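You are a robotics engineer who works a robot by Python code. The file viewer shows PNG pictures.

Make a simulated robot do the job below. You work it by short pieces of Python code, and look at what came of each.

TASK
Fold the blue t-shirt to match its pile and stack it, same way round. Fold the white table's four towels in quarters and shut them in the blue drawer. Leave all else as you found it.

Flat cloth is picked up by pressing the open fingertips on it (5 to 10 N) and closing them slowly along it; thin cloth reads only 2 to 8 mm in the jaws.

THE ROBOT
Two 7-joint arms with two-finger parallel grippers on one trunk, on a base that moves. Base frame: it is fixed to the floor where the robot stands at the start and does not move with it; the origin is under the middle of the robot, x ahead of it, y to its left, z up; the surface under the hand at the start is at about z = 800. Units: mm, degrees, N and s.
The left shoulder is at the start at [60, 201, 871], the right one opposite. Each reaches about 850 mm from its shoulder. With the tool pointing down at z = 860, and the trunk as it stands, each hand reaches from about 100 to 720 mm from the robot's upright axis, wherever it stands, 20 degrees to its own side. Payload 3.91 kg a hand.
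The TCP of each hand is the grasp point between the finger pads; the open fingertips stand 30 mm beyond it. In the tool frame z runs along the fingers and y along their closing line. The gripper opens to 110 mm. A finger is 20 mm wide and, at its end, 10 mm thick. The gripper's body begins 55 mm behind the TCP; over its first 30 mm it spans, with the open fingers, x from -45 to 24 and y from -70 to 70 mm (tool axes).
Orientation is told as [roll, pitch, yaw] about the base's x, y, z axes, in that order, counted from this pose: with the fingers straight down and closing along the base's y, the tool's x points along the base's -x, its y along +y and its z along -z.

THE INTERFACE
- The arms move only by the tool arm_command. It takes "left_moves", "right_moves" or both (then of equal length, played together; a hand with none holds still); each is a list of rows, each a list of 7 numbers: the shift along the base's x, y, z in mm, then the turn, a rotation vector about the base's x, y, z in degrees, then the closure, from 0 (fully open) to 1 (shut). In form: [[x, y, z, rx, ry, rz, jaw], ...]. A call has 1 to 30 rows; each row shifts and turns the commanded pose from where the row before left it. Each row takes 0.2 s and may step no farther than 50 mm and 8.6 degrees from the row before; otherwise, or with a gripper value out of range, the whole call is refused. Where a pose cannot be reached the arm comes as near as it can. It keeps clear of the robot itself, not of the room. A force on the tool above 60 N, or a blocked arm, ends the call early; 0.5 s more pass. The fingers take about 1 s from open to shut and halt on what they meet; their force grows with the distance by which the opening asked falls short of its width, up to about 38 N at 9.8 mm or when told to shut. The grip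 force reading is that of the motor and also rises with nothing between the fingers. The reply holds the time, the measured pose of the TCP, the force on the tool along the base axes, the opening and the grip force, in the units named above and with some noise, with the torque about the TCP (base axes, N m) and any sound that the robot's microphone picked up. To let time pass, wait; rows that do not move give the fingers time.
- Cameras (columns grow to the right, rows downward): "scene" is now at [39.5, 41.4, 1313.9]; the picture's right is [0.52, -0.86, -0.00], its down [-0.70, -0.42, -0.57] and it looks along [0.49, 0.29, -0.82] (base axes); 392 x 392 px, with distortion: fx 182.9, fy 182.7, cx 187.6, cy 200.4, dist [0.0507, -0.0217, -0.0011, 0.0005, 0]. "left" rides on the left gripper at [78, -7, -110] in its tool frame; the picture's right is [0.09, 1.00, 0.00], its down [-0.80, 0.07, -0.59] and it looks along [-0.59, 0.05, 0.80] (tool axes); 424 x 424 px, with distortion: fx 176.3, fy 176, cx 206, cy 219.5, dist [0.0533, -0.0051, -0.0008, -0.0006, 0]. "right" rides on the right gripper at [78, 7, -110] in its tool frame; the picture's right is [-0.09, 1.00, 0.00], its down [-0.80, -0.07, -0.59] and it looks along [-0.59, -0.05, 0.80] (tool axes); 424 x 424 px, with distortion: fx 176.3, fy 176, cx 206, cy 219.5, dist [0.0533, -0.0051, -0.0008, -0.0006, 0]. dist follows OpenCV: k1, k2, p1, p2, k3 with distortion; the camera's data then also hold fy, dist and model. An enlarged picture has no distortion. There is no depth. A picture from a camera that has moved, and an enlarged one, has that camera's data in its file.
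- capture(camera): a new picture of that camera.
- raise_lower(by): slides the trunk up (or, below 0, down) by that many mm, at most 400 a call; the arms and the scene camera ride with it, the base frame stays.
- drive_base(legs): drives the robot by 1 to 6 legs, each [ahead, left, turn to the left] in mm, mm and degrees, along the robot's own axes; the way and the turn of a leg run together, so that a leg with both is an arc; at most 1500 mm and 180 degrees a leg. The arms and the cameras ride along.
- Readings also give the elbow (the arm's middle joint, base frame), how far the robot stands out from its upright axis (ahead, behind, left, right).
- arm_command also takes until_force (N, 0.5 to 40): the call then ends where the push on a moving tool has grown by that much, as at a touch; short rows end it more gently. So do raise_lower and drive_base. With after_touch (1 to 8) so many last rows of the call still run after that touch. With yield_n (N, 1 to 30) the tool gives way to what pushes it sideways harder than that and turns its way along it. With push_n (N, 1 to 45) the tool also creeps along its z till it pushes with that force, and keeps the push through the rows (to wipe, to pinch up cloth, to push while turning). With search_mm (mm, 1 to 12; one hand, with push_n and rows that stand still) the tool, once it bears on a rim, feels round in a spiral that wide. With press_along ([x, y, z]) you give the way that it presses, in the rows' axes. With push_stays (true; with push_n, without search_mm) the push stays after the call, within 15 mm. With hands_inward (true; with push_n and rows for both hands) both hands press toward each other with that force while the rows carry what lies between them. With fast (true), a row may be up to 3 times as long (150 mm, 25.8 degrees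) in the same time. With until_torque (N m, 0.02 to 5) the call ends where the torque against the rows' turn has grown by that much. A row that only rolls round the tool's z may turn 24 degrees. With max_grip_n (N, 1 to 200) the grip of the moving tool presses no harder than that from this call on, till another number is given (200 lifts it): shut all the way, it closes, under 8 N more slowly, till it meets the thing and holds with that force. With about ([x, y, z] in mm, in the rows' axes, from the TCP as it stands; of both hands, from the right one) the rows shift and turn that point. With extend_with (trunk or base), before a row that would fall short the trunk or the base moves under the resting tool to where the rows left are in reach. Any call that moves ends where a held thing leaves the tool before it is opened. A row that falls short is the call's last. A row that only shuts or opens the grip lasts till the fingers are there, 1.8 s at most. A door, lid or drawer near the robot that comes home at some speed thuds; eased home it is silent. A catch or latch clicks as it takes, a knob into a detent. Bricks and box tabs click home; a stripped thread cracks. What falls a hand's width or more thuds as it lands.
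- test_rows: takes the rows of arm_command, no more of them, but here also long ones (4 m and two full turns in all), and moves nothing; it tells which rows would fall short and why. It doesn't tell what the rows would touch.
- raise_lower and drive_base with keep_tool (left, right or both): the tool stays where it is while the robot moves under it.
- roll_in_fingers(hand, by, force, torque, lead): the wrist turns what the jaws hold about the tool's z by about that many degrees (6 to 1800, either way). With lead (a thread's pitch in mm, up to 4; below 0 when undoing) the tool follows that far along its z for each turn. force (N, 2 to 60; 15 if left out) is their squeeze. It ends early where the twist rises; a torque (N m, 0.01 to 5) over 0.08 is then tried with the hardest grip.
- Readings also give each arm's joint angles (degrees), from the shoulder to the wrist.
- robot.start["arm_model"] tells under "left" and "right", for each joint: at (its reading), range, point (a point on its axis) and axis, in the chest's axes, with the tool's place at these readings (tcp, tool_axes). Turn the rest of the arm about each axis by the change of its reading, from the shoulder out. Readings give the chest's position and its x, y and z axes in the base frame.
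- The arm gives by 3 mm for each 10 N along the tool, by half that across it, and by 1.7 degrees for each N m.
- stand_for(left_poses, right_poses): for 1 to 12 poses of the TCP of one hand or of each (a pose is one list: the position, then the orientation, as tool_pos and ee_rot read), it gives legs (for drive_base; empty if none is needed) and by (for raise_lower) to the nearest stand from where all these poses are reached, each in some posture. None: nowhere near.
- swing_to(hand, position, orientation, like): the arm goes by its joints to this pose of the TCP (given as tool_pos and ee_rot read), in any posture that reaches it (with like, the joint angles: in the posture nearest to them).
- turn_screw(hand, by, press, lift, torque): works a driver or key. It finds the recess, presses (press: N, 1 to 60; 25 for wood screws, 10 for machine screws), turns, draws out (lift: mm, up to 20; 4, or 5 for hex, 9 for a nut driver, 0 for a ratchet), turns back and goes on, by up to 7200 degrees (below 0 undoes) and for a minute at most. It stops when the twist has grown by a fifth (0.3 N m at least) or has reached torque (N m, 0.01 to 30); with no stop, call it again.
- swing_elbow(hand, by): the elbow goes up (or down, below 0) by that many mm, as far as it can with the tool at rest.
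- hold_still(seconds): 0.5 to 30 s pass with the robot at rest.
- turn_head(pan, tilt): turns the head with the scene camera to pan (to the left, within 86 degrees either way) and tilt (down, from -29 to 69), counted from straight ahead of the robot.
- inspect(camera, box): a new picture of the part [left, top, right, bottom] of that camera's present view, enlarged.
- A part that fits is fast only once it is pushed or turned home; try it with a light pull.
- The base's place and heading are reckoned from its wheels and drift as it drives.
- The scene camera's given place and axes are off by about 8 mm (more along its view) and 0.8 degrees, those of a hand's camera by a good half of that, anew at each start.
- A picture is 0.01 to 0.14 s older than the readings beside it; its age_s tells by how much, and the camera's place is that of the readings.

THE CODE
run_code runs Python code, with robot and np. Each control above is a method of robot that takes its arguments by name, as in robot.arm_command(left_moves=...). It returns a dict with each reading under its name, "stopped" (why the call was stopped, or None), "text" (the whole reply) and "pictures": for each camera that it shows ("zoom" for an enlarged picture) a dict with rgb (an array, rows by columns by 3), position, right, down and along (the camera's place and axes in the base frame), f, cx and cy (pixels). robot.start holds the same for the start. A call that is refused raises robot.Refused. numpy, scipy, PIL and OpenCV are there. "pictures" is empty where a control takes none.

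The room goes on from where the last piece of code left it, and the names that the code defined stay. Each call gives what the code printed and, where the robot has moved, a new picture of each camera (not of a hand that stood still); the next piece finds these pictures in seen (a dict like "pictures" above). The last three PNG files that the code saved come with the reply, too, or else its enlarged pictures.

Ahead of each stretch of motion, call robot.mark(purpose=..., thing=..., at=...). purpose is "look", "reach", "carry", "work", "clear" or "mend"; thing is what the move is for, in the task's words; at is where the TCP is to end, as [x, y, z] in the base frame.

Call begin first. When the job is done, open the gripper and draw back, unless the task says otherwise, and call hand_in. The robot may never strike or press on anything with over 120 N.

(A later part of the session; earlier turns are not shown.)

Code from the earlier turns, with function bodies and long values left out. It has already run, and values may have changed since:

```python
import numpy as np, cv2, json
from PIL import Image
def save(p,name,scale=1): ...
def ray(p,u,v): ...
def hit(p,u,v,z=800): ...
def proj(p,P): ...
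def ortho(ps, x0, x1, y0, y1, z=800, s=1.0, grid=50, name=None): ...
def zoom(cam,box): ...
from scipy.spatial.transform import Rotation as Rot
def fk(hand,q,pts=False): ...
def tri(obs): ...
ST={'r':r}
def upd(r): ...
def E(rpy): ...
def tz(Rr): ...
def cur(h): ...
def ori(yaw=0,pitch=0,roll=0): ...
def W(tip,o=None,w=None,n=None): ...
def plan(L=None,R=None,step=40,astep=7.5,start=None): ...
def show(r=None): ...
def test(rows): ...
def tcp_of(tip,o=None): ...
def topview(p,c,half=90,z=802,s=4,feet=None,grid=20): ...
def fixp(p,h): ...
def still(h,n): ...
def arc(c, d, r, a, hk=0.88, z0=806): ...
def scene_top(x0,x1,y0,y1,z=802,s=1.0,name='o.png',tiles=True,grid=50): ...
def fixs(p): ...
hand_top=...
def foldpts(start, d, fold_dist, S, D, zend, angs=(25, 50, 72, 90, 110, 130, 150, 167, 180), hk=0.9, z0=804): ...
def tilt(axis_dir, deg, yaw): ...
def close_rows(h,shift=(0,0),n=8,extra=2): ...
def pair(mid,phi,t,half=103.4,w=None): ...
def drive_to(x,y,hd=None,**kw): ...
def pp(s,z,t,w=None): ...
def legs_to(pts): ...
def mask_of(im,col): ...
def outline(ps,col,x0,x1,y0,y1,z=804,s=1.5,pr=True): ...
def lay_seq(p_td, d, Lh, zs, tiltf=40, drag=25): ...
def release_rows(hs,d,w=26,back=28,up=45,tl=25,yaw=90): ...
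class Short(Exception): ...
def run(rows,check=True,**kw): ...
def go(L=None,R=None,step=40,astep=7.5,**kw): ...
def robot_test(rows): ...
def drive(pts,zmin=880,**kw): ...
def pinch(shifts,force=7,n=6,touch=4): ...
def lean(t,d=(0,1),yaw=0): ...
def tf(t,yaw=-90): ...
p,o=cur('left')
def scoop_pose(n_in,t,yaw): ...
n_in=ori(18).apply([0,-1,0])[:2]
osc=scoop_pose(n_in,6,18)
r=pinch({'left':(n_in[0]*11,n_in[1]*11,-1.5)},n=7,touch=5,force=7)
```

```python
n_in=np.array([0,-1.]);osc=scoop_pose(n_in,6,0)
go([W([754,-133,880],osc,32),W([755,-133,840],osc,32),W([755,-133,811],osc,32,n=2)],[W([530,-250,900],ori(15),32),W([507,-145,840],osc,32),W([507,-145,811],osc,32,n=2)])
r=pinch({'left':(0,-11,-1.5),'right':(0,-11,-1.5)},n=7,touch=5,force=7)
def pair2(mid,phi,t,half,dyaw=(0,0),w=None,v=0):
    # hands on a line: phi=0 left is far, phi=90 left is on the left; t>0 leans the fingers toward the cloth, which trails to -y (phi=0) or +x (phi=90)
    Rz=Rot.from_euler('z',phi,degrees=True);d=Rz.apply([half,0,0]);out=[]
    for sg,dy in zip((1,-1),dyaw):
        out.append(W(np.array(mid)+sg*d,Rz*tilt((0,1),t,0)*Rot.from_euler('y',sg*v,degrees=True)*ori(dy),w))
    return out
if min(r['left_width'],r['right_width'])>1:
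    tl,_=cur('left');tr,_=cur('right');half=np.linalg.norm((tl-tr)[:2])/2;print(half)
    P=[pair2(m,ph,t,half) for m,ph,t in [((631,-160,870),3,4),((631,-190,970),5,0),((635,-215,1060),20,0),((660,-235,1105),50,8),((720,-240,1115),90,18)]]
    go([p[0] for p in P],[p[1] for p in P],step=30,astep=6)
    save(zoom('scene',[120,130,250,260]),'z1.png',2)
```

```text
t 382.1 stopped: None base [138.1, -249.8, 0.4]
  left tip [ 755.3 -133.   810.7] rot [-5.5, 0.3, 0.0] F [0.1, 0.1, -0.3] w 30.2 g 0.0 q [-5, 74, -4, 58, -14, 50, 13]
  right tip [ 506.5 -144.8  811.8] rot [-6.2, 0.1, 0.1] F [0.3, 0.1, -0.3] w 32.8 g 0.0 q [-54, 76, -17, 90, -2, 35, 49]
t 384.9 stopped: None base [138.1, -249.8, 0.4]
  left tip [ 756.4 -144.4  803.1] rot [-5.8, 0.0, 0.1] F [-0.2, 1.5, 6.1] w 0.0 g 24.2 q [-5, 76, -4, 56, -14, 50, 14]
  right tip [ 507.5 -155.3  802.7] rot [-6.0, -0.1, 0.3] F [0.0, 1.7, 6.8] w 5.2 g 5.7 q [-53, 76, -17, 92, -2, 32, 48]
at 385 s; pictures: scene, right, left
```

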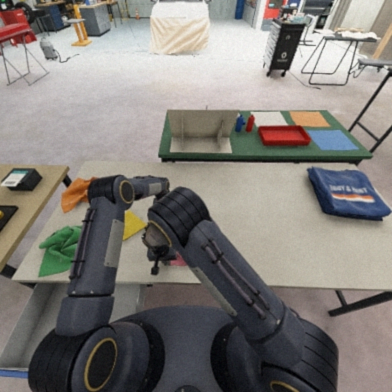

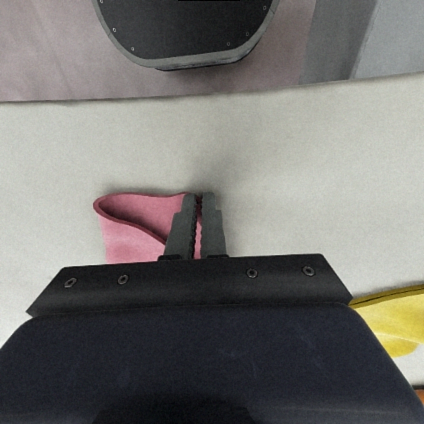

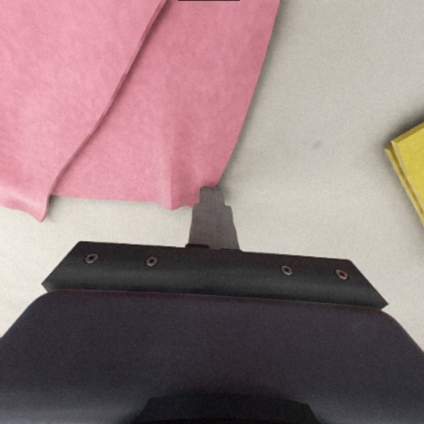

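```python
go([W([756,-146,822],ori(0),14,n=2),W([755,-165,826],ori(0),32,n=3)],None)
hand_top((750,-170),None,half=70,z=804,s=5,fl=[(755,-168,0,32)])
```

```text
t 386.3 stopped: None base [138.1, -249.8, 0.4]
  left tip [ 754.4 -165.6  823.1] rot [-0.1, 0.2, 0.1] F [0.1, 0.2, -0.1] w 32.5 g 0.0 q [-12, 76, -7, 55, -16, 54, 20]
  right tip [ 507.6 -155.7  802.7] rot [-6.0, -0.1, 0.3] F [-0.1, 1.2, 7.0] w 5.2 g 6.5 q [-53, 76, -17, 92, -2, 32, 48]
at 386 s; pictures: scene, left, o1.png
```

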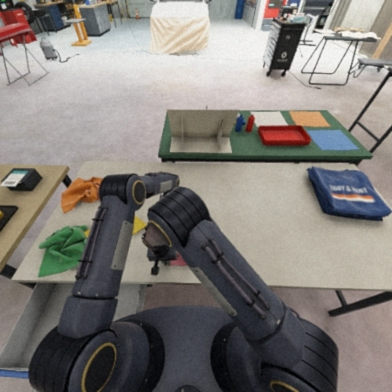

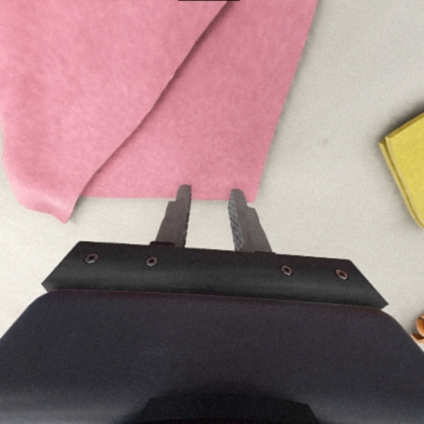

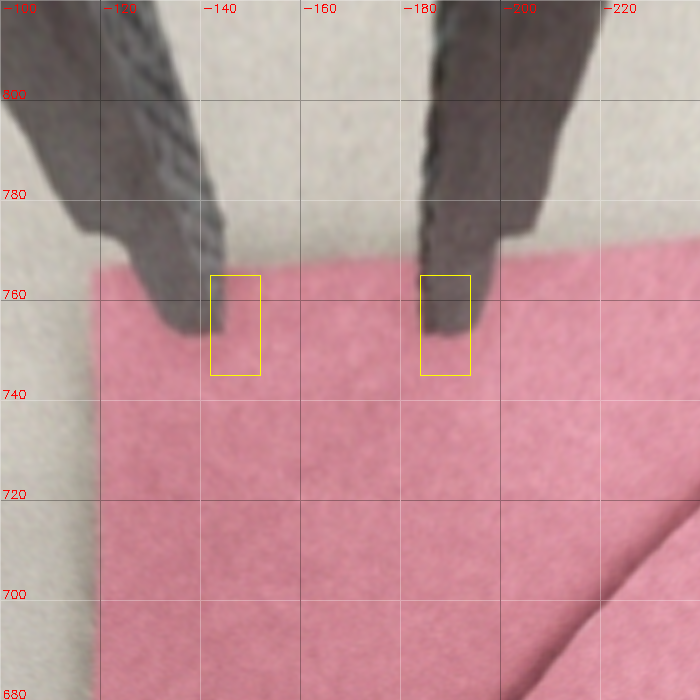

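```python
go([W([755,-144,811],ori(0),32,n=2)],None)
r=pinch({'left':(0,-9,0)},n=7,touch=5,force=7)
if min(r['left_width'],r['right_width'])>1:
    tl,_=cur('left');tr,_=cur('right');half=np.linalg.norm((tl-tr)[:2])/2;print(half)
    P=[pair2(m,ph,t,half) for m,ph,t in [((631,-160,870),1,2),((631,-190,970),5,0),((635,-215,1060),20,0),((660,-235,1105),50,8),((720,-240,1115),90,18)]]
    go([p[0] for p in P],[p[1] for p in P],step=30,astep=6)
    save(zoom('scene',[120,130,250,260]),'z1.png',2)
```

```text
t 387.3 stopped: None base [138.1, -249.8, 0.4]
  left tip [ 754.6 -144.   811. ] rot [0.2, -0.2, 0.1] F [0.1, -0.5, 0.0] w 32.5 g 0.1 q [-10, 76, -8, 56, -16, 51, 19]
  right tip [ 507.5 -155.7  802.7] rot [-6.0, 0.0, 0.3] F [0.2, 1.2, 6.9] w 5.2 g 5.2 q [-53, 76, -17, 92, -2, 32, 48]
t 390.0 stopped: None base [138.1, -249.8, 0.4]
  left tip [ 755.3 -152.3  803.5] rot [-0.1, 0.0, 0.1] F [0.0, 1.7, 6.5] w 2.5 g 37.8 q [-10, 78, -7, 55, -16, 52, 19]
  right tip [ 507.6 -155.7  802.7] rot [-6.0, -0.1, 0.3] F [0.1, 0.9, 7.2] w 5.2 g 5.9 q [-53, 76, -17, 92, -2, 32, 48]
123.87804295265775
t 396.1 stopped: None base [138.1, -249.8, 0.4]
  left tip [ 719.  -117.8 1111.1] rot [-17.6, -0.4, 89.8] F [0.0, 0.9, 0.2] w 2.5 g 37.9 q [-36, 36, -30, 81, -7, 53, 103]
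  right tip [ 719.4 -364.9 1112.5] rot [-18.3, 0.3, 89.6] F [0.3, -0.8, -0.4] w 2.5 g 37.5 q [-21, 33, -5, 82, -27, 55, -62]
at 396 s; pictures: scene, right, left, z1.png
```

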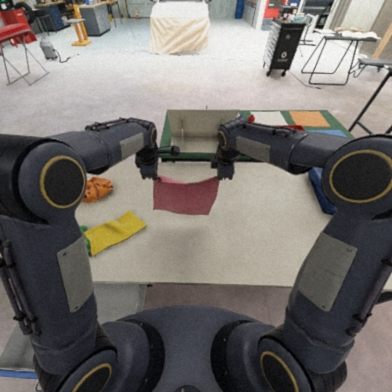

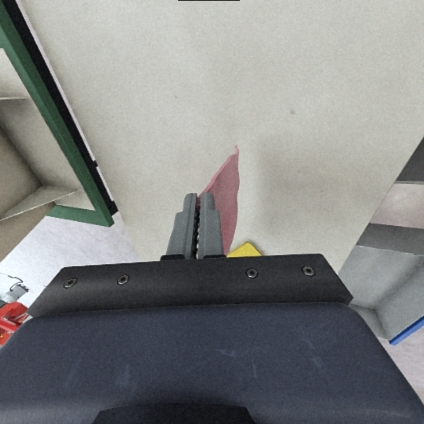

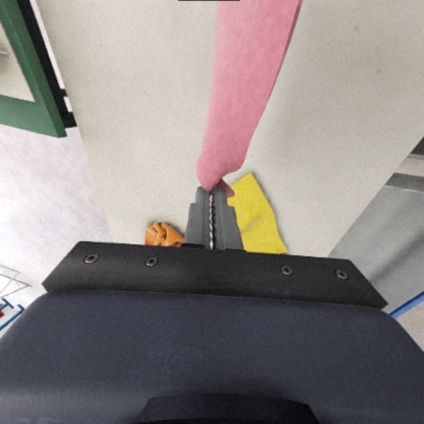

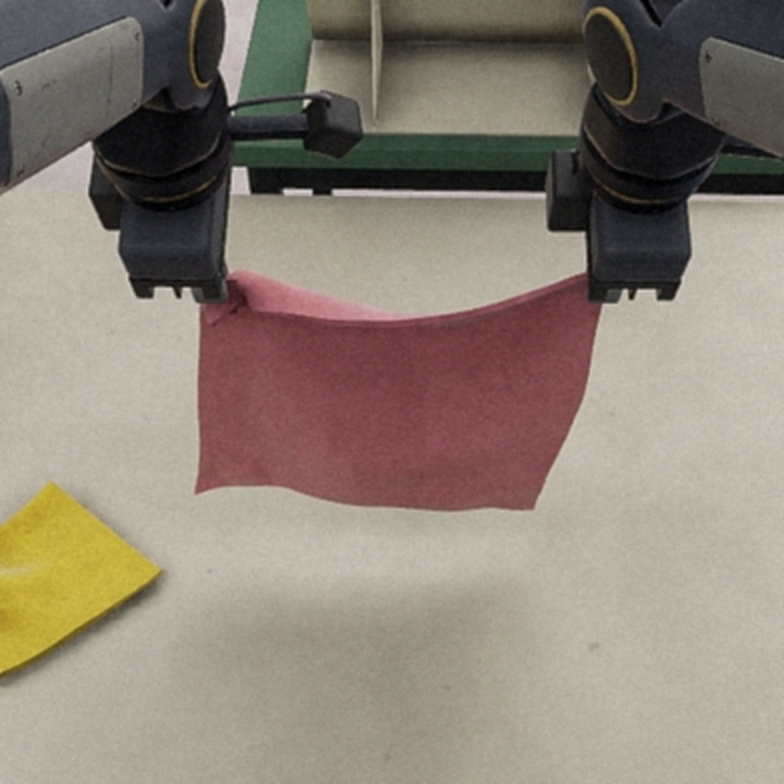

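```python
def lay_flat(y,x_td,x_end,half,Lh=255,phi=90,t0=20,t1=14):
    tot=x_td-x_end;z=802
    prof=[(x_td,z+Lh+18,t0),(x_td-10,z+Lh-3,t0),(x_end+Lh-10,z+Lh-16,t0),(x_end+0.72*Lh,z+0.76*Lh,t0),(x_end+0.42*Lh,z+0.5*Lh,(t0+t1)/2),(x_end+0.15*Lh,z+0.22*Lh,t1),(x_end,z+12,t1)]
    P=[pair2((x,y,zz),phi,t,half) for x,zz,t in prof]
    return [p[0] for p in P],[p[1] for p in P]
Ls,Rs=lay_flat(-245,815,515,127)
go(Ls,Rs,step=26)
_=scene_top(420,900,-450,50,s=2,z=804)
```

```text
t 404.2 stopped: None base [138.1, -249.8, 0.4]
  left tip [ 515.2 -117.6  814.7] rot [-14.3, 0.4, 90.0] F [0.1, 0.8, 0.1] w 2.5 g 38.6 q [-33, 61, -28, 128, -5, -14, 113]
  right tip [ 514.3 -371.4  813.5] rot [-13.6, -0.4, 89.9] F [0.4, 0.0, -0.2] w 2.5 g 38.1 q [-40, 65, -34, 128, -30, -15, -37]
at 404 s; pictures: scene, right, left, o.png
```

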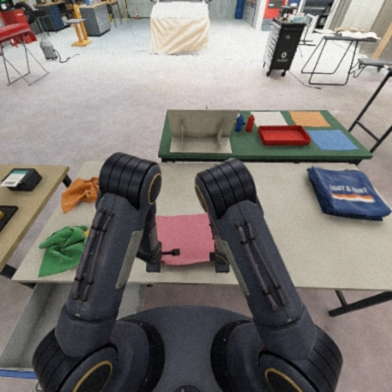

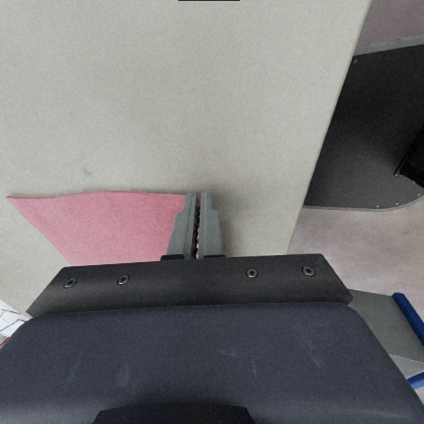

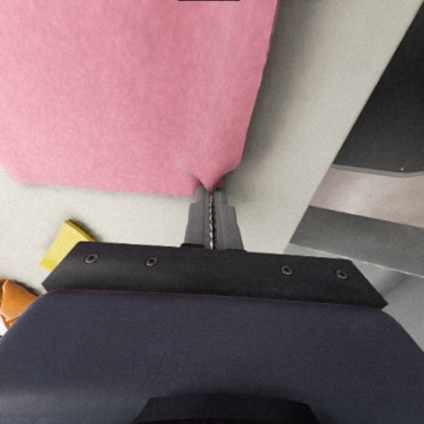

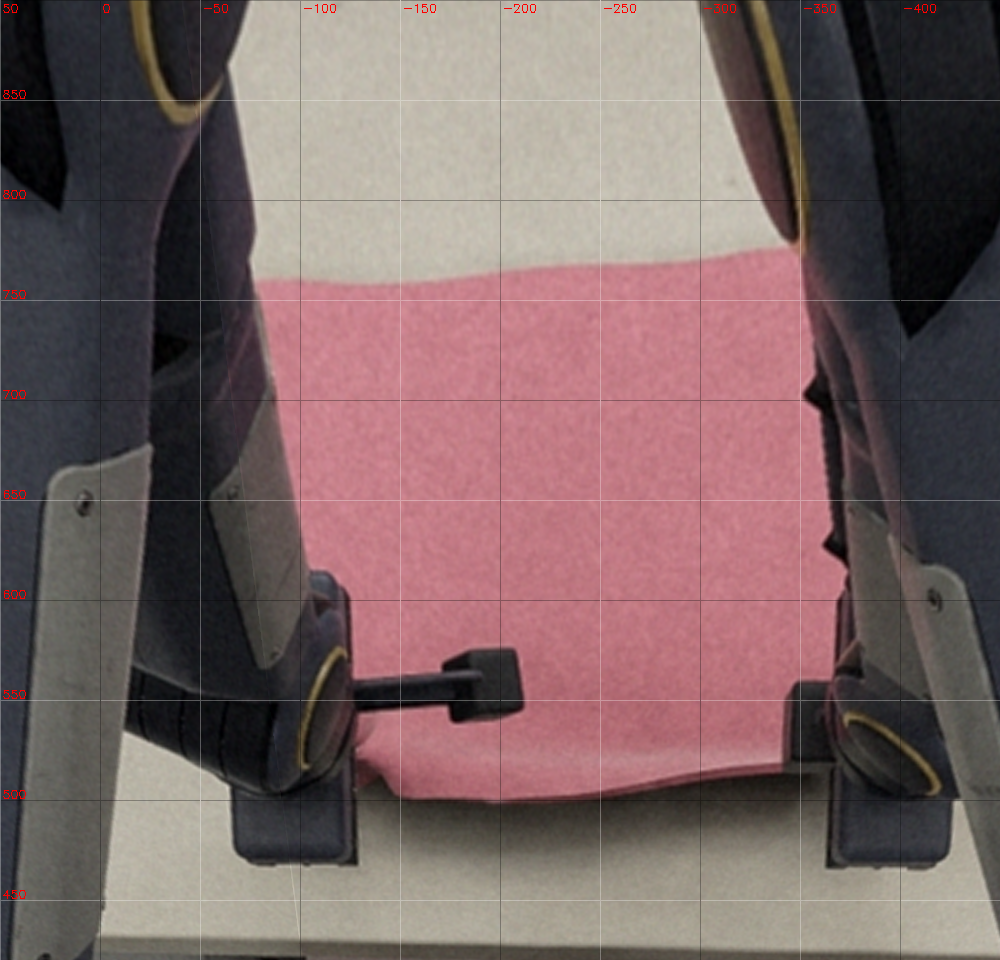

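```python
def let_go(hs,w=30,up=45):
    out={}
    for h in hs:
        p,o=cur(h)
        out[h]=[W(p+[0,0,1.2],None,w*.55),W(p+[0,0,2.4],None,w),W(p+[0,0,3.6],None,w),W(p-tz(o)*up,None,w,n=2)]
    return out
q=let_go(('left','right'))
go(q['left']+[W([660,-20,930],ori(30),40)],q['right']+[W([560,-470,930],ori(20),40)])
_=scene_top(420,900,-450,50,s=2,z=804)
Pp,cp,kp=outline(ST['top'],'pink',430,850,-420,-40,z=804)
```

```text
t 408.1 stopped: None base [138.1, -249.8, 0.4]
  left tip [660.4 -19.6 929.6] rot [0.1, 0.0, 30.2] F [0.0, -0.1, -0.4] w 40.5 g 0.0 q [0, 44, -2, 89, -25, 48, 45]
  right tip [ 559.9 -469.7  930.1] rot [-0.1, 0.1, 20.2] F [0.6, 0.4, -0.1] w 38.5 g 0.0 q [-19, 36, -28, 113, -8, 34, -17]
pink centre [ 627.8 -233.2] area 75924 rect [286. 285.] 4.2 corners [[486.0, -103.0], [497.0, -378.0], [776.0, -358.0], [758.0, -79.0]]
at 408 s; pictures: scene, right, left, o.png
```

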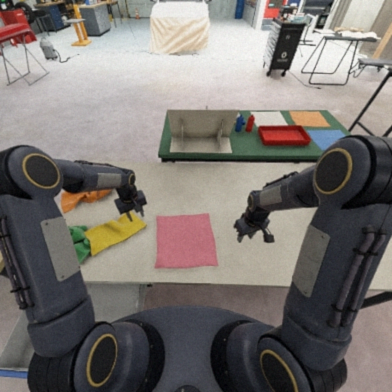

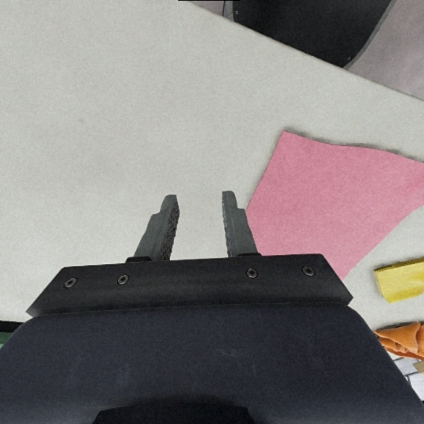

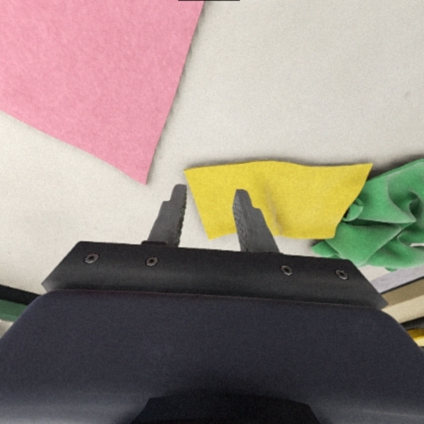

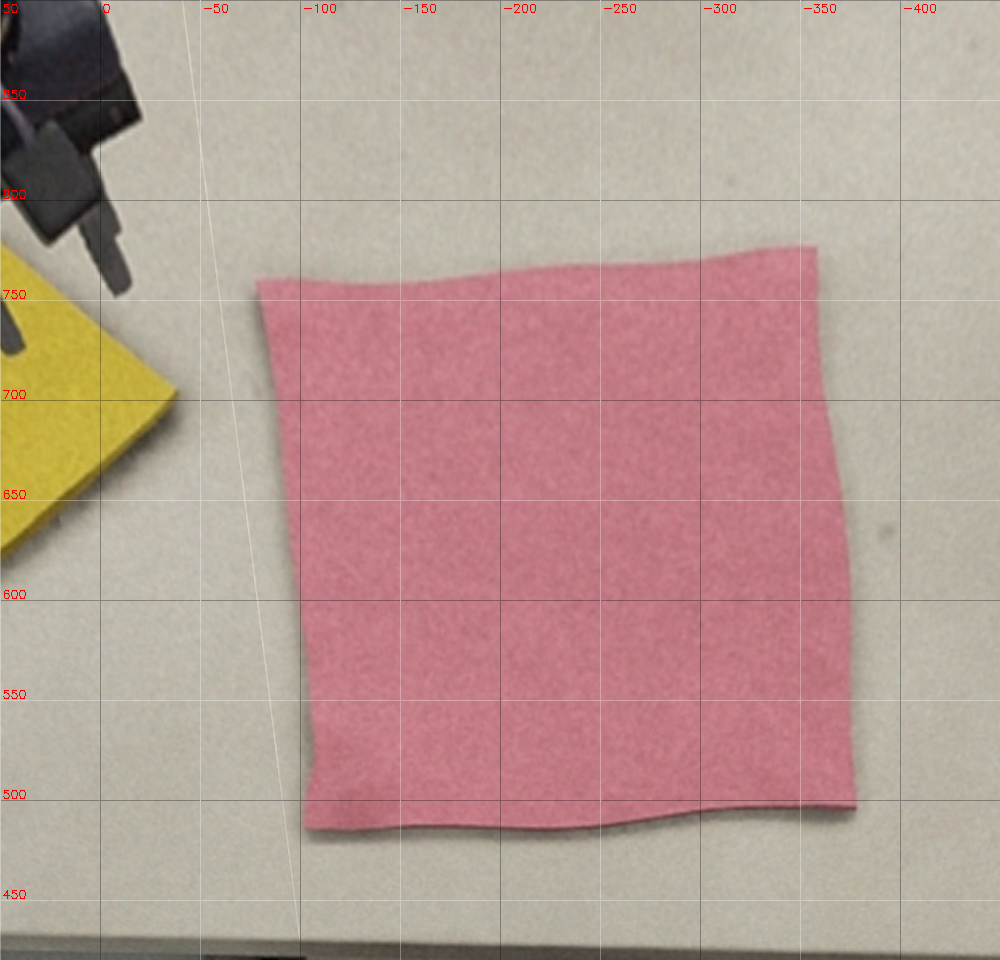

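```python
def ridge(P,cen,phi,half):
    # points on the line that halves the outline, at +-half along direction phi
    u=np.array([np.cos(np.radians(phi)),np.sin(np.radians(phi))]);v=np.array([-u[1],u[0]]);Q=np.stack([(P-cen)@u,(P-cen)@v],1);out=[]
    for s in (half,-half):
        m=np.abs(Q[:,0]-s)<min(25,half*.4);a=Q[m&(Q[:,1]>40),1].mean();b=Q[m&(Q[:,1]<-40),1].mean()
        out.append(cen+u*s+v*(a+b)/2)
    d=out[0]-out[1]
    return (out[0]+out[1])/2,np.degrees(np.arctan2(d[1],d[0])),np.linalg.norm(d)/2
def lay_pair(mid_td,phi,half,Lh,zs=802,tiltf=40,drag=25,dyaw=(0,0),v=0,zend=15):
    d=Rot.from_euler('z',phi,degrees=True).apply([0,1,0])[:2]
    sq=lay_seq(mid_td,d,Lh,zs,tiltf,drag);sq[-1]=((*sq[-1][0][:2],zs+zend),sq[-1][1])
    P=[pair2(p,phi,t,half,dyaw,v=v) for p,t in sq]
    return [p[0] for p in P],[p[1] for p in P],d
def gp(P,**kw): return go([p[0] for p in P],[p[1] for p in P],**kw)
mid,phi,half=ridge(Pp,cp,4.5,100);mid=mid+[1.5,1];print(mid,phi,half)
robot.mark(purpose='reach',thing='pink towel',at=[float(mid[0]+100),float(mid[1]+8),833])
gp([pair2((*mid,860),phi,0,half,w=40),pair2((*mid,812),phi,0,half,w=40)],step=35)
u=Rot.from_euler('z',phi,degrees=True).apply([7,0,0])[:2]
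r=pinch({'left':tuple(u),'right':tuple(u)},n=7,touch=5)
assert min(r['left_width'],r['right_width'])>1
robot.mark(purpose='work',thing='pink towel: fold in half',at=[730,-165,840])
gp([pair2((mid[0]+7,mid[1]-15,860),phi,0,half),pair2((633,-290,925),2,0,half),pair2((630,-325,950),0,0,half)],step=25)
Ls,Rs,d=lay_pair((630,-333),0,half,124)
go(Ls,Rs,step=22)
```

```text
[ 629.18215559 -230.47389257] 5.106595227006793 100.00560457906403
t 410.5 stopped: None base [138.1, -249.8, 0.4]
  left tip [ 728.9 -222.3  811.9] rot [0.1, 0.1, 5.1] F [-0.2, -0.2, -0.1] w 40.5 g 0.2 q [-12, 78, 4, 58, -30, 53, 39]
  right tip [ 529.  -239.2  812.2] rot [0.1, 0.0, 5.2] F [0.2, 0.1, 0.0] w 38.5 g 0.1 q [-43, 68, -21, 104, 8, 21, 20]
t 413.4 stopped: None base [138.1, -249.8, 0.4]
  left tip [ 735.6 -222.1  803.7] rot [-0.2, 0.0, 5.1] F [-1.6, 0.0, 6.5] w 4.0 g 38.3 q [-12, 80, 4, 56, -30, 53, 37]
  right tip [ 536.  -238.5  803.8] rot [0.1, 0.2, 5.4] F [-1.3, 0.4, 7.1] w 4.2 g 38.3 q [-42, 69, -21, 102, 8, 22, 20]
t 416.1 stopped: None base [138.1, -249.8, 0.4]
  left tip [ 730.2 -325.5  947. ] rot [0.2, 0.2, -0.1] F [-0.2, -0.1, -0.4] w 4.0 g 38.3 q [-25, 75, 7, 44, -26, 73, 38]
  right tip [ 530.4 -326.   947.4] rot [-0.2, -0.3, -0.1] F [0.8, 0.4, -0.7] w 4.0 g 38.0 q [-46, 42, -32, 114, 2, 35, 18]
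t 419.8 stopped: None base [138.1, -249.8, 0.4]
  left tip [ 729.5 -188.4  816.9] rot [-39.9, 0.0, 0.2] F [-0.5, 0.1, 0.1] w 4.0 g 38.5 q [21, 78, 30, 64, -15, 46, -2]
  right tip [ 530.9 -189.5  817.3] rot [-39.8, 0.2, -0.3] F [0.0, 0.9, -1.0] w 4.0 g 37.8 q [-64, 95, -34, 66, 1, 71, 51]
at 420 s; pictures: scene, right, left
```

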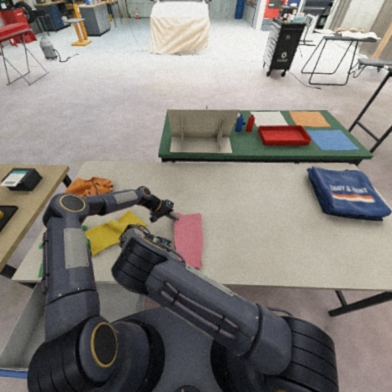

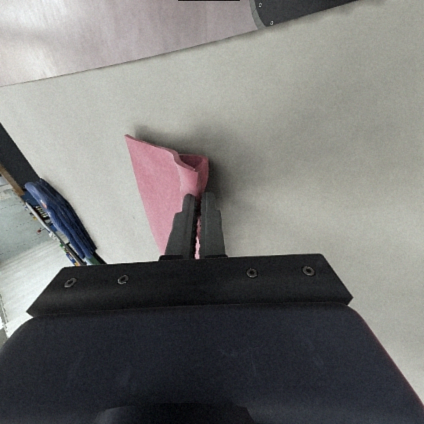

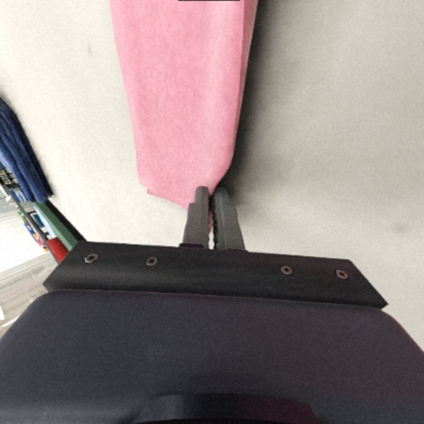

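```python
def release_pair(d,w=26,back=22,up=55):
    out={}
    for h in ('left','right'):
        p,o=cur(h);d3=np.array([*d,0.]);ax=np.cross([0,0,1.],d3)
        o1=Rot.from_rotvec(-ax*np.radians(6))*o;o2=Rot.from_rotvec(-ax*np.radians(22))*o
        out[h]=[W(p+[0,0,1.2],None,w*.6),W(p+[0,0,2.4],None,w),W(p+[0,0,3.6],None,w),W(p+d3*back+[0,0,9],o1,w,n=2),W(p+d3*(back+5)+[0,0,up+10],o2,max(w,30))]
    return out
q=release_pair(d)
go(q['left']+[W([660,-40,930],ori(-60),44)],q['right']+[W([590,-440,930],ori(60),44)])
_=scene_top(420,900,-450,50,s=2,z=808)
Pp,cp,kp=outline(ST['top'],'pink',430,850,-420,-60,z=808)
```

```text
t 424.3 stopped: None base [138.1, -249.8, 0.4]
  left tip [660.  -40.7 929.8] rot [0.0, -0.2, -60.1] F [-0.1, 0.0, -0.3] w 45.0 g 0.2 q [13, 47, 20, 90, -44, 55, -30]
  right tip [ 589.3 -440.7  930.3] rot [-0.2, -0.2, 59.9] F [0.3, -0.2, -0.2] w 45.0 g 0.2 q [-13, 38, -15, 107, -18, 38, -44]
pink centre [ 629.3 -244.6] area 39061 rect [147. 294.] 88.5 corners [[483.0, -300.0], [774.0, -308.0], [780.0, -182.0], [490.0, -180.0]]
at 424 s; pictures: scene, right, left, o.png
```

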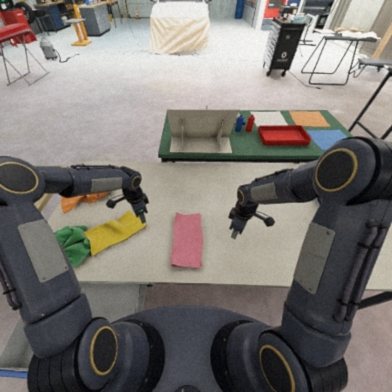

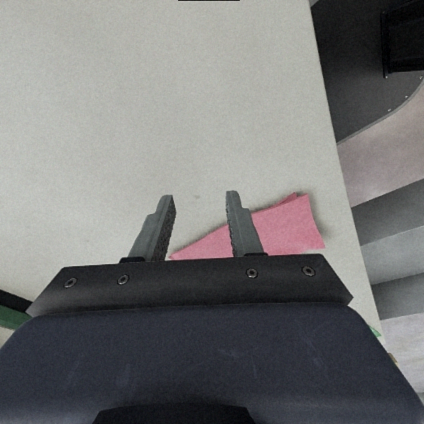

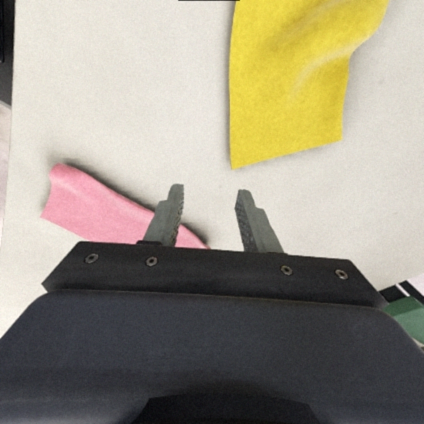

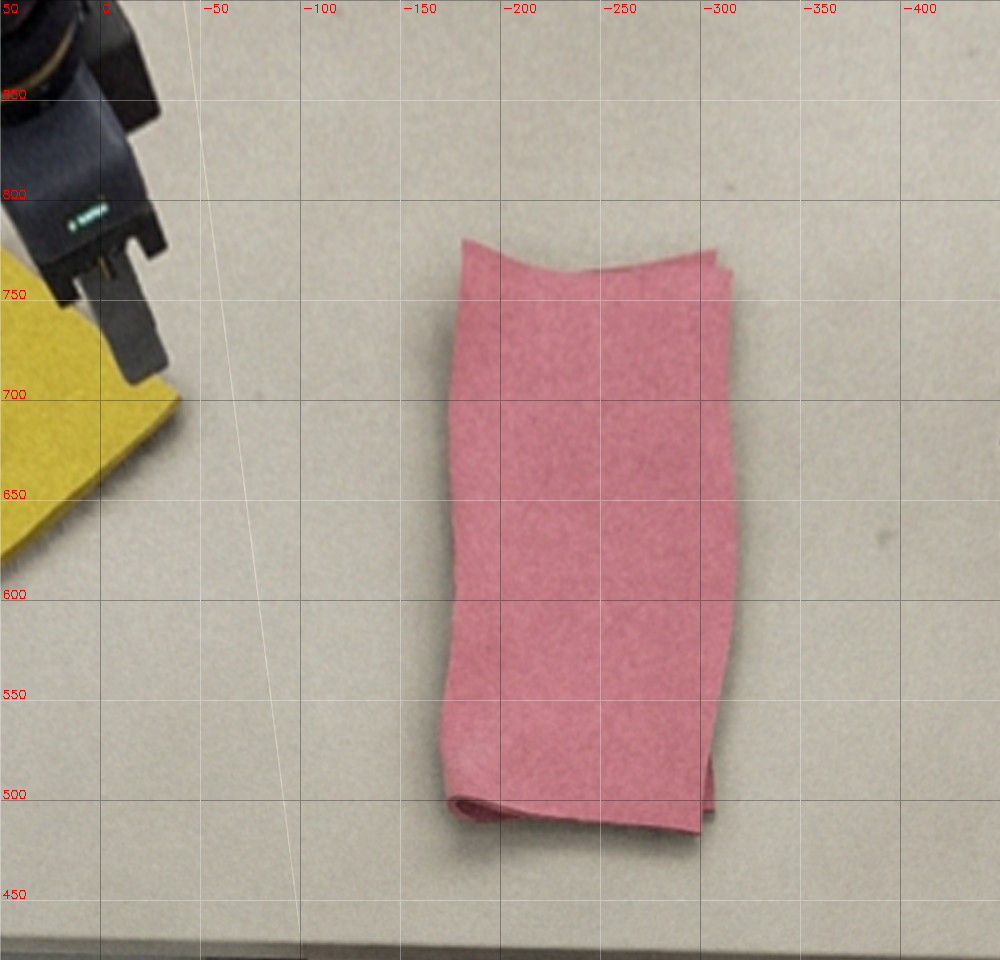

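```python
DY=(-180,0);V=12
mid,phi,half=ridge(Pp,cp,90,52);print(mid,phi,half)
mid=np.array([mid[0]+1,-246.]);phi=90;half=52
seqP=[pair2((*mid,870),phi,0,half,DY,46,V),pair2((*mid,818),phi,0,half,DY,46,V)]
bx,by,_=ST['r']['robot x, y, heading']
Ls,Rs,d=lay_pair((bx+520,by),90,half,120,zs=645,tiltf=12,dyaw=DY,v=V)
up=[pair2((*mid,960),phi,0,half,DY,0,V),pair2((bx+500,by,900),phi,0,half,DY,0,V)]
t=test(plan([p[0] for p in seqP+up]+Ls,[p[1] for p in seqP+up]+Rs))
```

```text
[ 629.8438018  -244.57075901] 90.48480752899314 52.00186157162542
every row is in reach
at 424 s; pictures: scene
```

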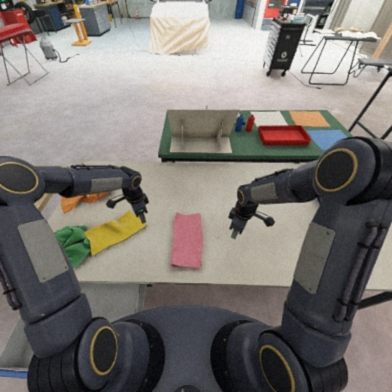

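```python
robot.mark(purpose='reach',thing='pink towel',at=[631,-190,836])
gp(seqP,step=35)
r=pinch({'left':(0,10),'right':(0,10)},n=10,touch=6,force=8)
assert min(r['left_width'],r['right_width'])>1
robot.mark(purpose='carry',thing='pink towel: fold in quarters, into the blue drawer',at=[255,135,690])
gp([pair2((631,-236,870),90,0,half+1,DY,None,V),pair2((631,-236,965),90,0,half+1,DY,None,V)],step=25)
save(zoom('scene',[145,190,235,280]),'z1.png',2)
ZL=zoom('left',[130,70,300,240]);ZR=zoom('right',[120,70,290,240])
Image.fromarray(np.hstack([ZL['rgb'],ZR['rgb']]).astype(np.uint8)).resize((1272,636)).save('z2.png')
```

```text
t 426.1 stopped: None base [138.1, -249.8, 0.4]
  left tip [ 630.6 -194.   818.2] rot [-0.1, -11.9, -90.2] F [-0.2, 0.1, 0.1] w 45.0 g 0.2 q [8, 66, 24, 92, -53, 38, -42]
  right tip [ 631.2 -298.3  817.7] rot [0.0, -12.0, 90.1] F [0.6, -0.1, 0.4] w 45.0 g 0.0 q [-7, 62, 1, 92, -20, 28, -65]
t 429.6 stopped: None base [138.1, -249.8, 0.4]
  left tip [ 631.2 -190.   807.5] rot [0.3, -12.4, -90.2] F [-0.4, -2.3, 8.9] w 8.5 g 8.5 q [9, 67, 23, 91, -54, 36, -42]
  right tip [ 631.8 -285.9  807.5] rot [-0.2, -12.0, 90.2] F [0.8, -0.8, 6.9] w 6.2 g 5.0 q [-8, 65, 1, 90, -20, 27, -64]
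t 431.5 stopped: None base [138.1, -249.8, 0.4]
  left tip [ 629.5 -180.6  961.5] rot [-0.3, -11.8, -90.1] F [-0.3, -3.0, -0.3] w 4.2 g 38.0 q [9, 48, 33, 94, -41, 53, -47]
  right tip [ 629.9 -286.5  962.2] rot [0.4, -12.2, 90.0] F [1.2, 2.9, -0.1] w 6.0 g 4.4 q [-11, 45, 6, 93, -16, 46, -62]
at 432 s; pictures: scene, right, left, z1.png, z2.png
```

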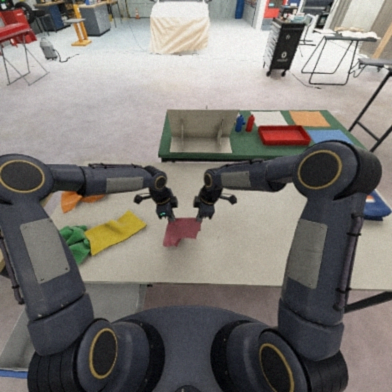

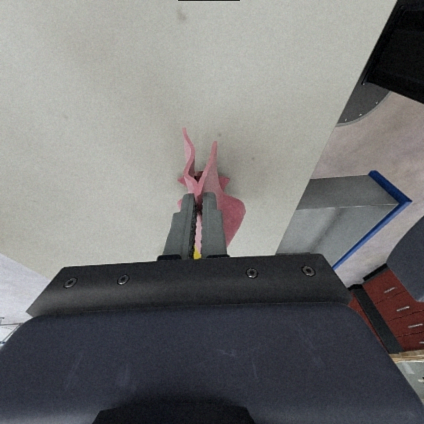

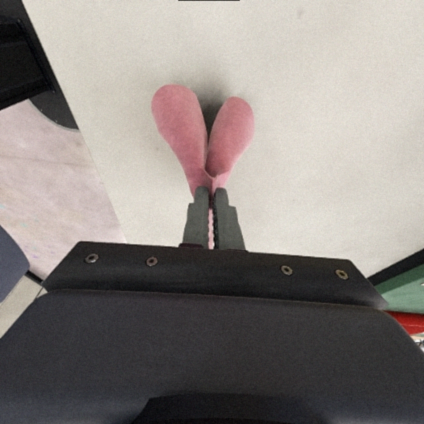

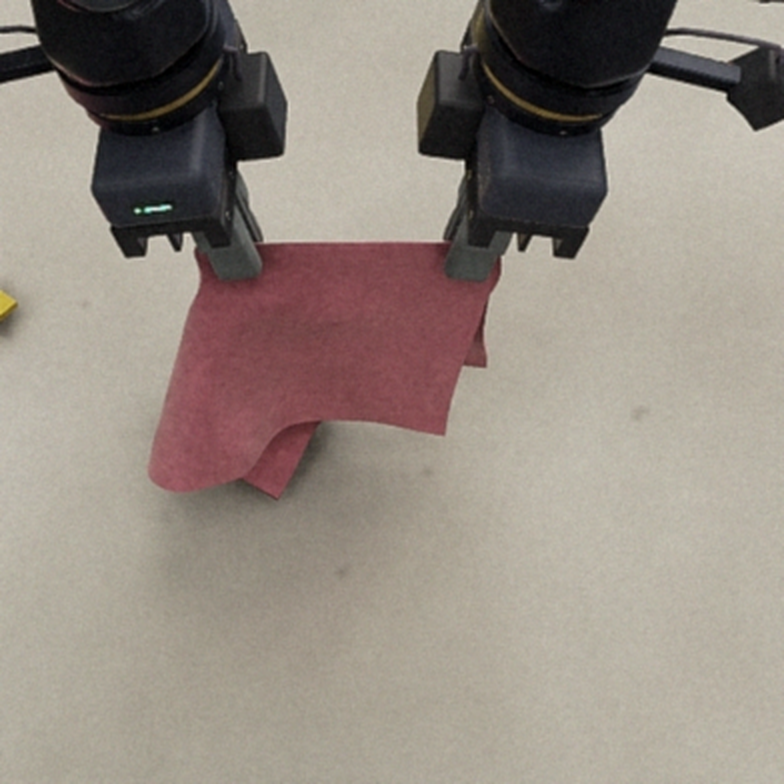

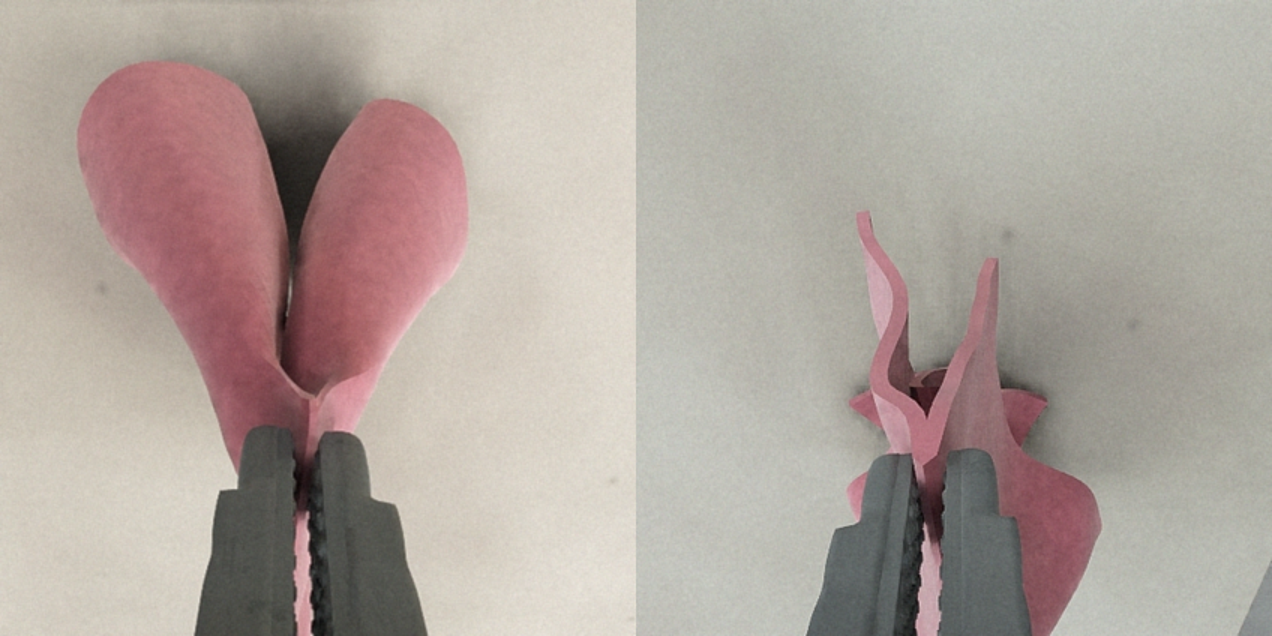

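```python
robot.mark(purpose='mend',thing='pink towel: only one layer came up, lay it back',at=[631,-180,840])
gp([pair2((631,-236,925),90,0,half+1,DY,None,V),pair2((631,-238,890),90,0,half+1,DY,None,V)],step=12)
save(zoom('scene',[145,190,235,280]),'z1.png',2)
ZL=zoom('left',[90,50,330,290]);ZR=zoom('right',[80,50,320,290])
Image.fromarray(np.hstack([ZL['rgb'],ZR['rgb']]).astype(np.uint8)).resize((1272,636)).save('z2.png')
```

```text
t 434.6 stopped: None base [138.1, -249.8, 0.4]
  left tip [ 631.9 -185.5  890.6] rot [0.0, -12.0, -89.6] F [0.1, -2.6, -0.2] w 4.2 g 38.2 q [9, 56, 28, 94, -48, 45, -44]
  right tip [ 631.7 -291.3  890.1] rot [0.0, -12.0, 90.0] F [1.0, 2.6, 0.5] w 6.0 g 4.2 q [-9, 53, 4, 94, -19, 36, -63]
at 435 s; pictures: scene, right, left, z1.png, z2.png
```

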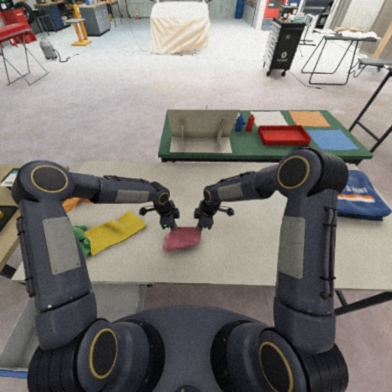

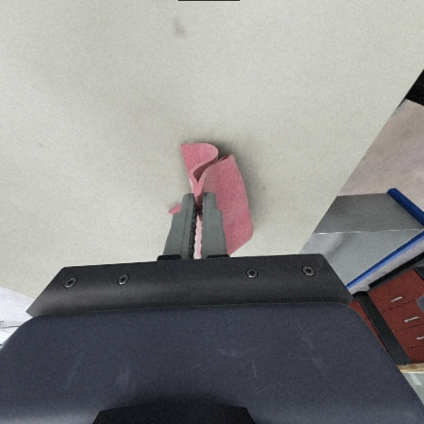

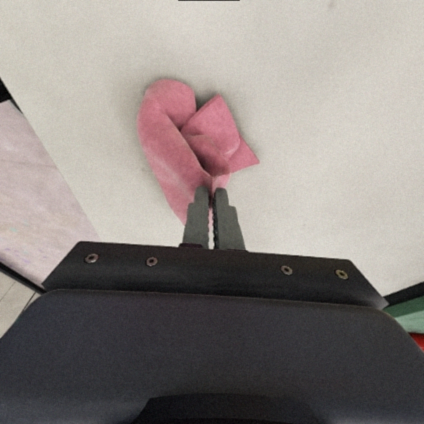

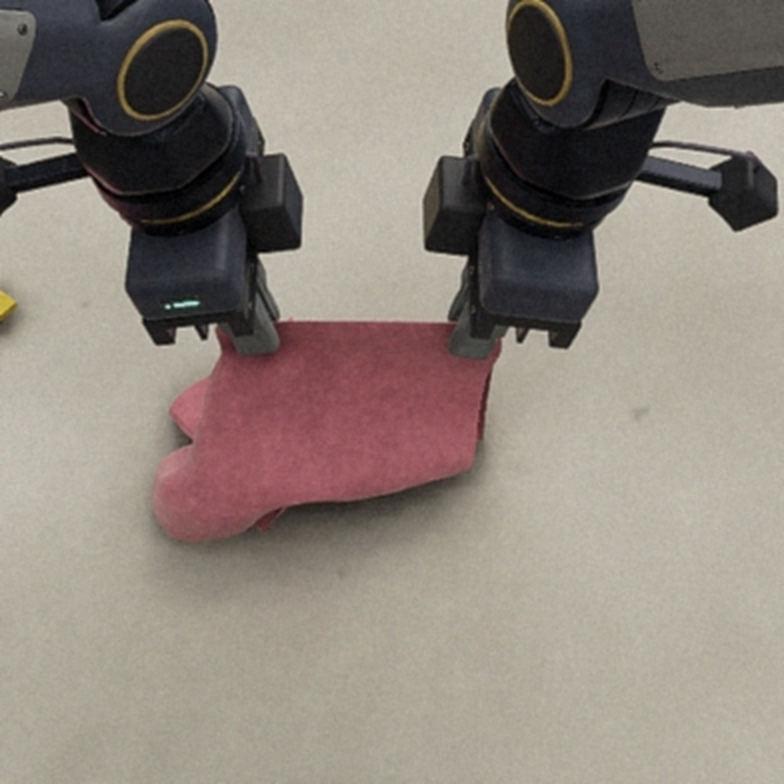

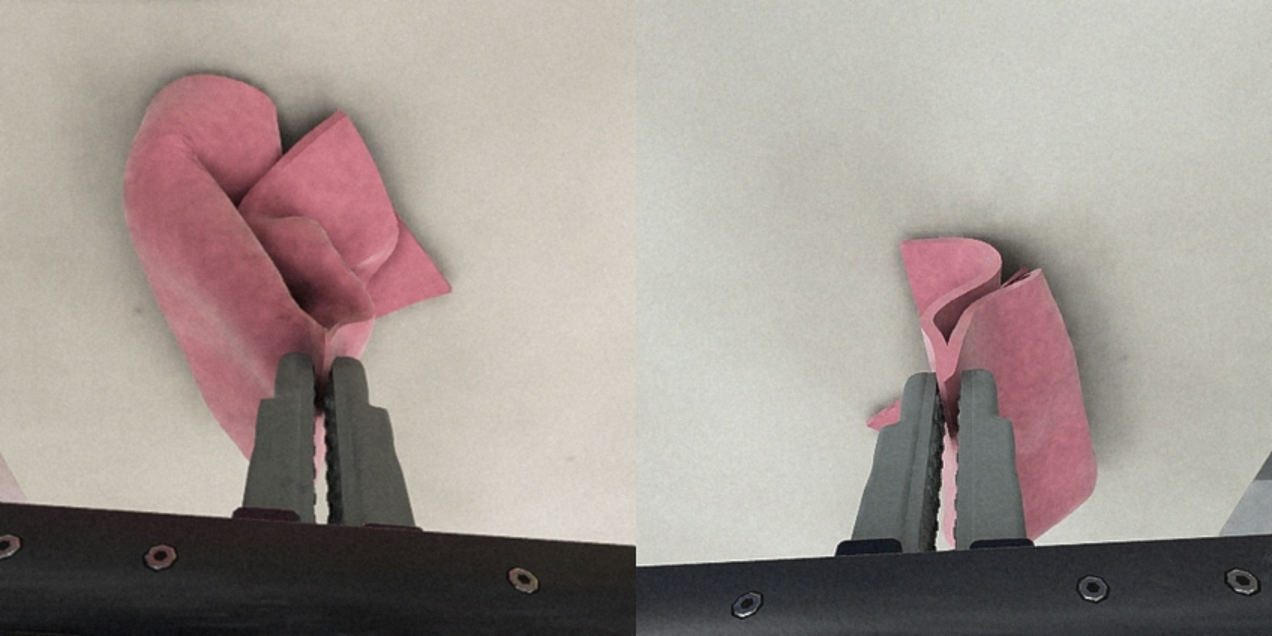

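```python
gp([pair2((605,-245,862),90,5,half+1,DY,None,V),pair2((575,-250,835),90,10,half+1,DY,None,V)],step=18)
q=let_go(('left','right'),w=32)
go(q['left']+[W([640,-40,930],ori(-40),32)],q['right']+[W([620,-450,930],ori(50),32)])
_=scene_top(450,800,-420,-70,s=2.8,z=806,grid=25)
```

```text
t 436.5 stopped: None base [138.1, -249.8, 0.4]
  left tip [ 575.7 -197.6  835.9] rot [10.5, -12.0, -92.4] F [0.7, -1.5, 4.1] w 4.2 g 37.3 q [-9, 55, 3, 113, -74, 12, -10]
  right tip [ 574.8 -303.5  835.7] rot [-10.1, -11.9, 91.9] F [0.9, 2.9, 0.5] w 6.0 g 4.1 q [-18, 55, -10, 113, -25, 4, -54]
t 440.3 stopped: None base [138.1, -249.8, 0.4]
  left tip [638.9 -38.8 927.7] rot [-0.6, 0.5, -39.9] F [-0.1, 0.0, -0.2] w 32.2 g 0.1 q [9, 44, 13, 94, -38, 51, -12]
  right tip [ 619.4 -450.4  928.5] rot [-0.2, 0.1, 50.0] F [0.4, 0.2, 0.0] w 32.0 g 0.1 q [-14, 42, -19, 100, -12, 40, -41]
at 440 s; pictures: scene, right, left, o.png
```

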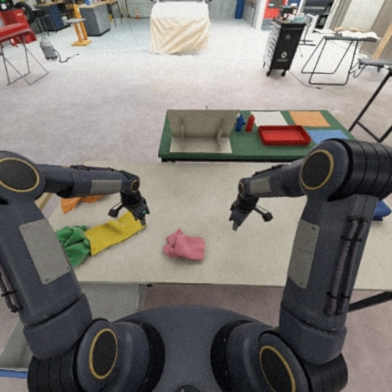

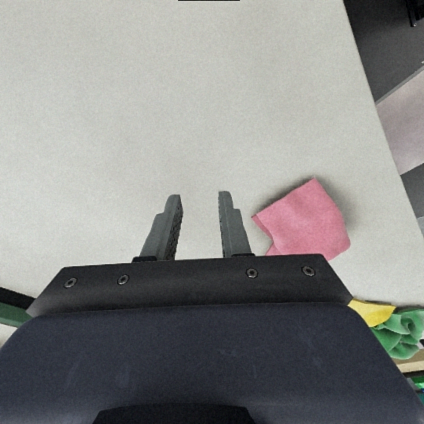

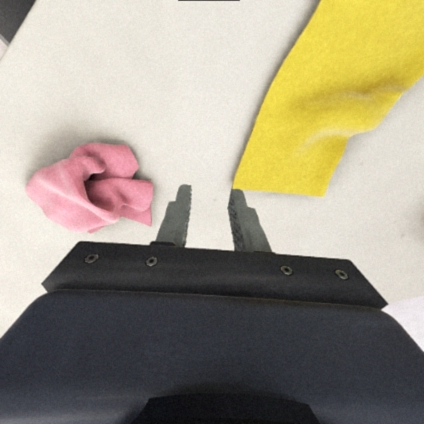

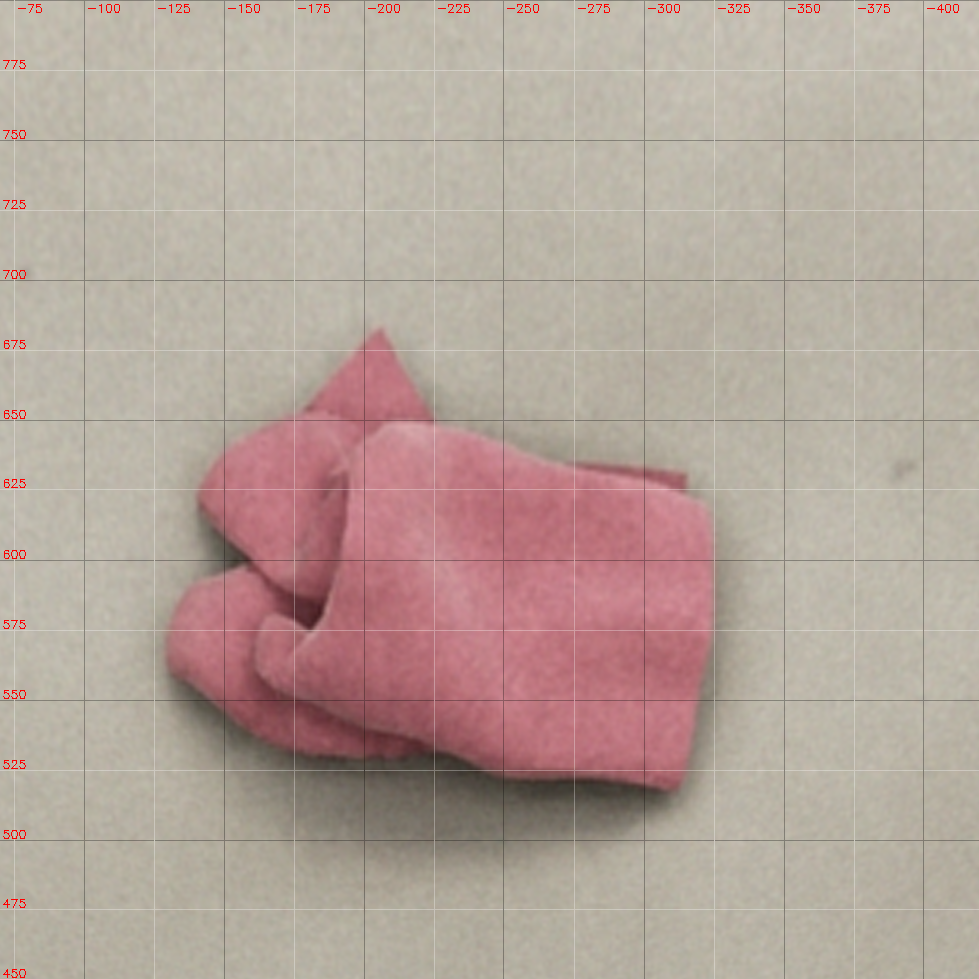

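```python
ZR=zoom('right',[240,160,360,280]);ZL=zoom('left',[20,120,165,265])
save(ZR,'z1.png',2);save(ZL,'z2.png',2);save(zoom('scene',[152,215,218,281]),'z3.png',2)
```

```text
at 440 s; pictures: z1.png, z2.png, z3.png
```

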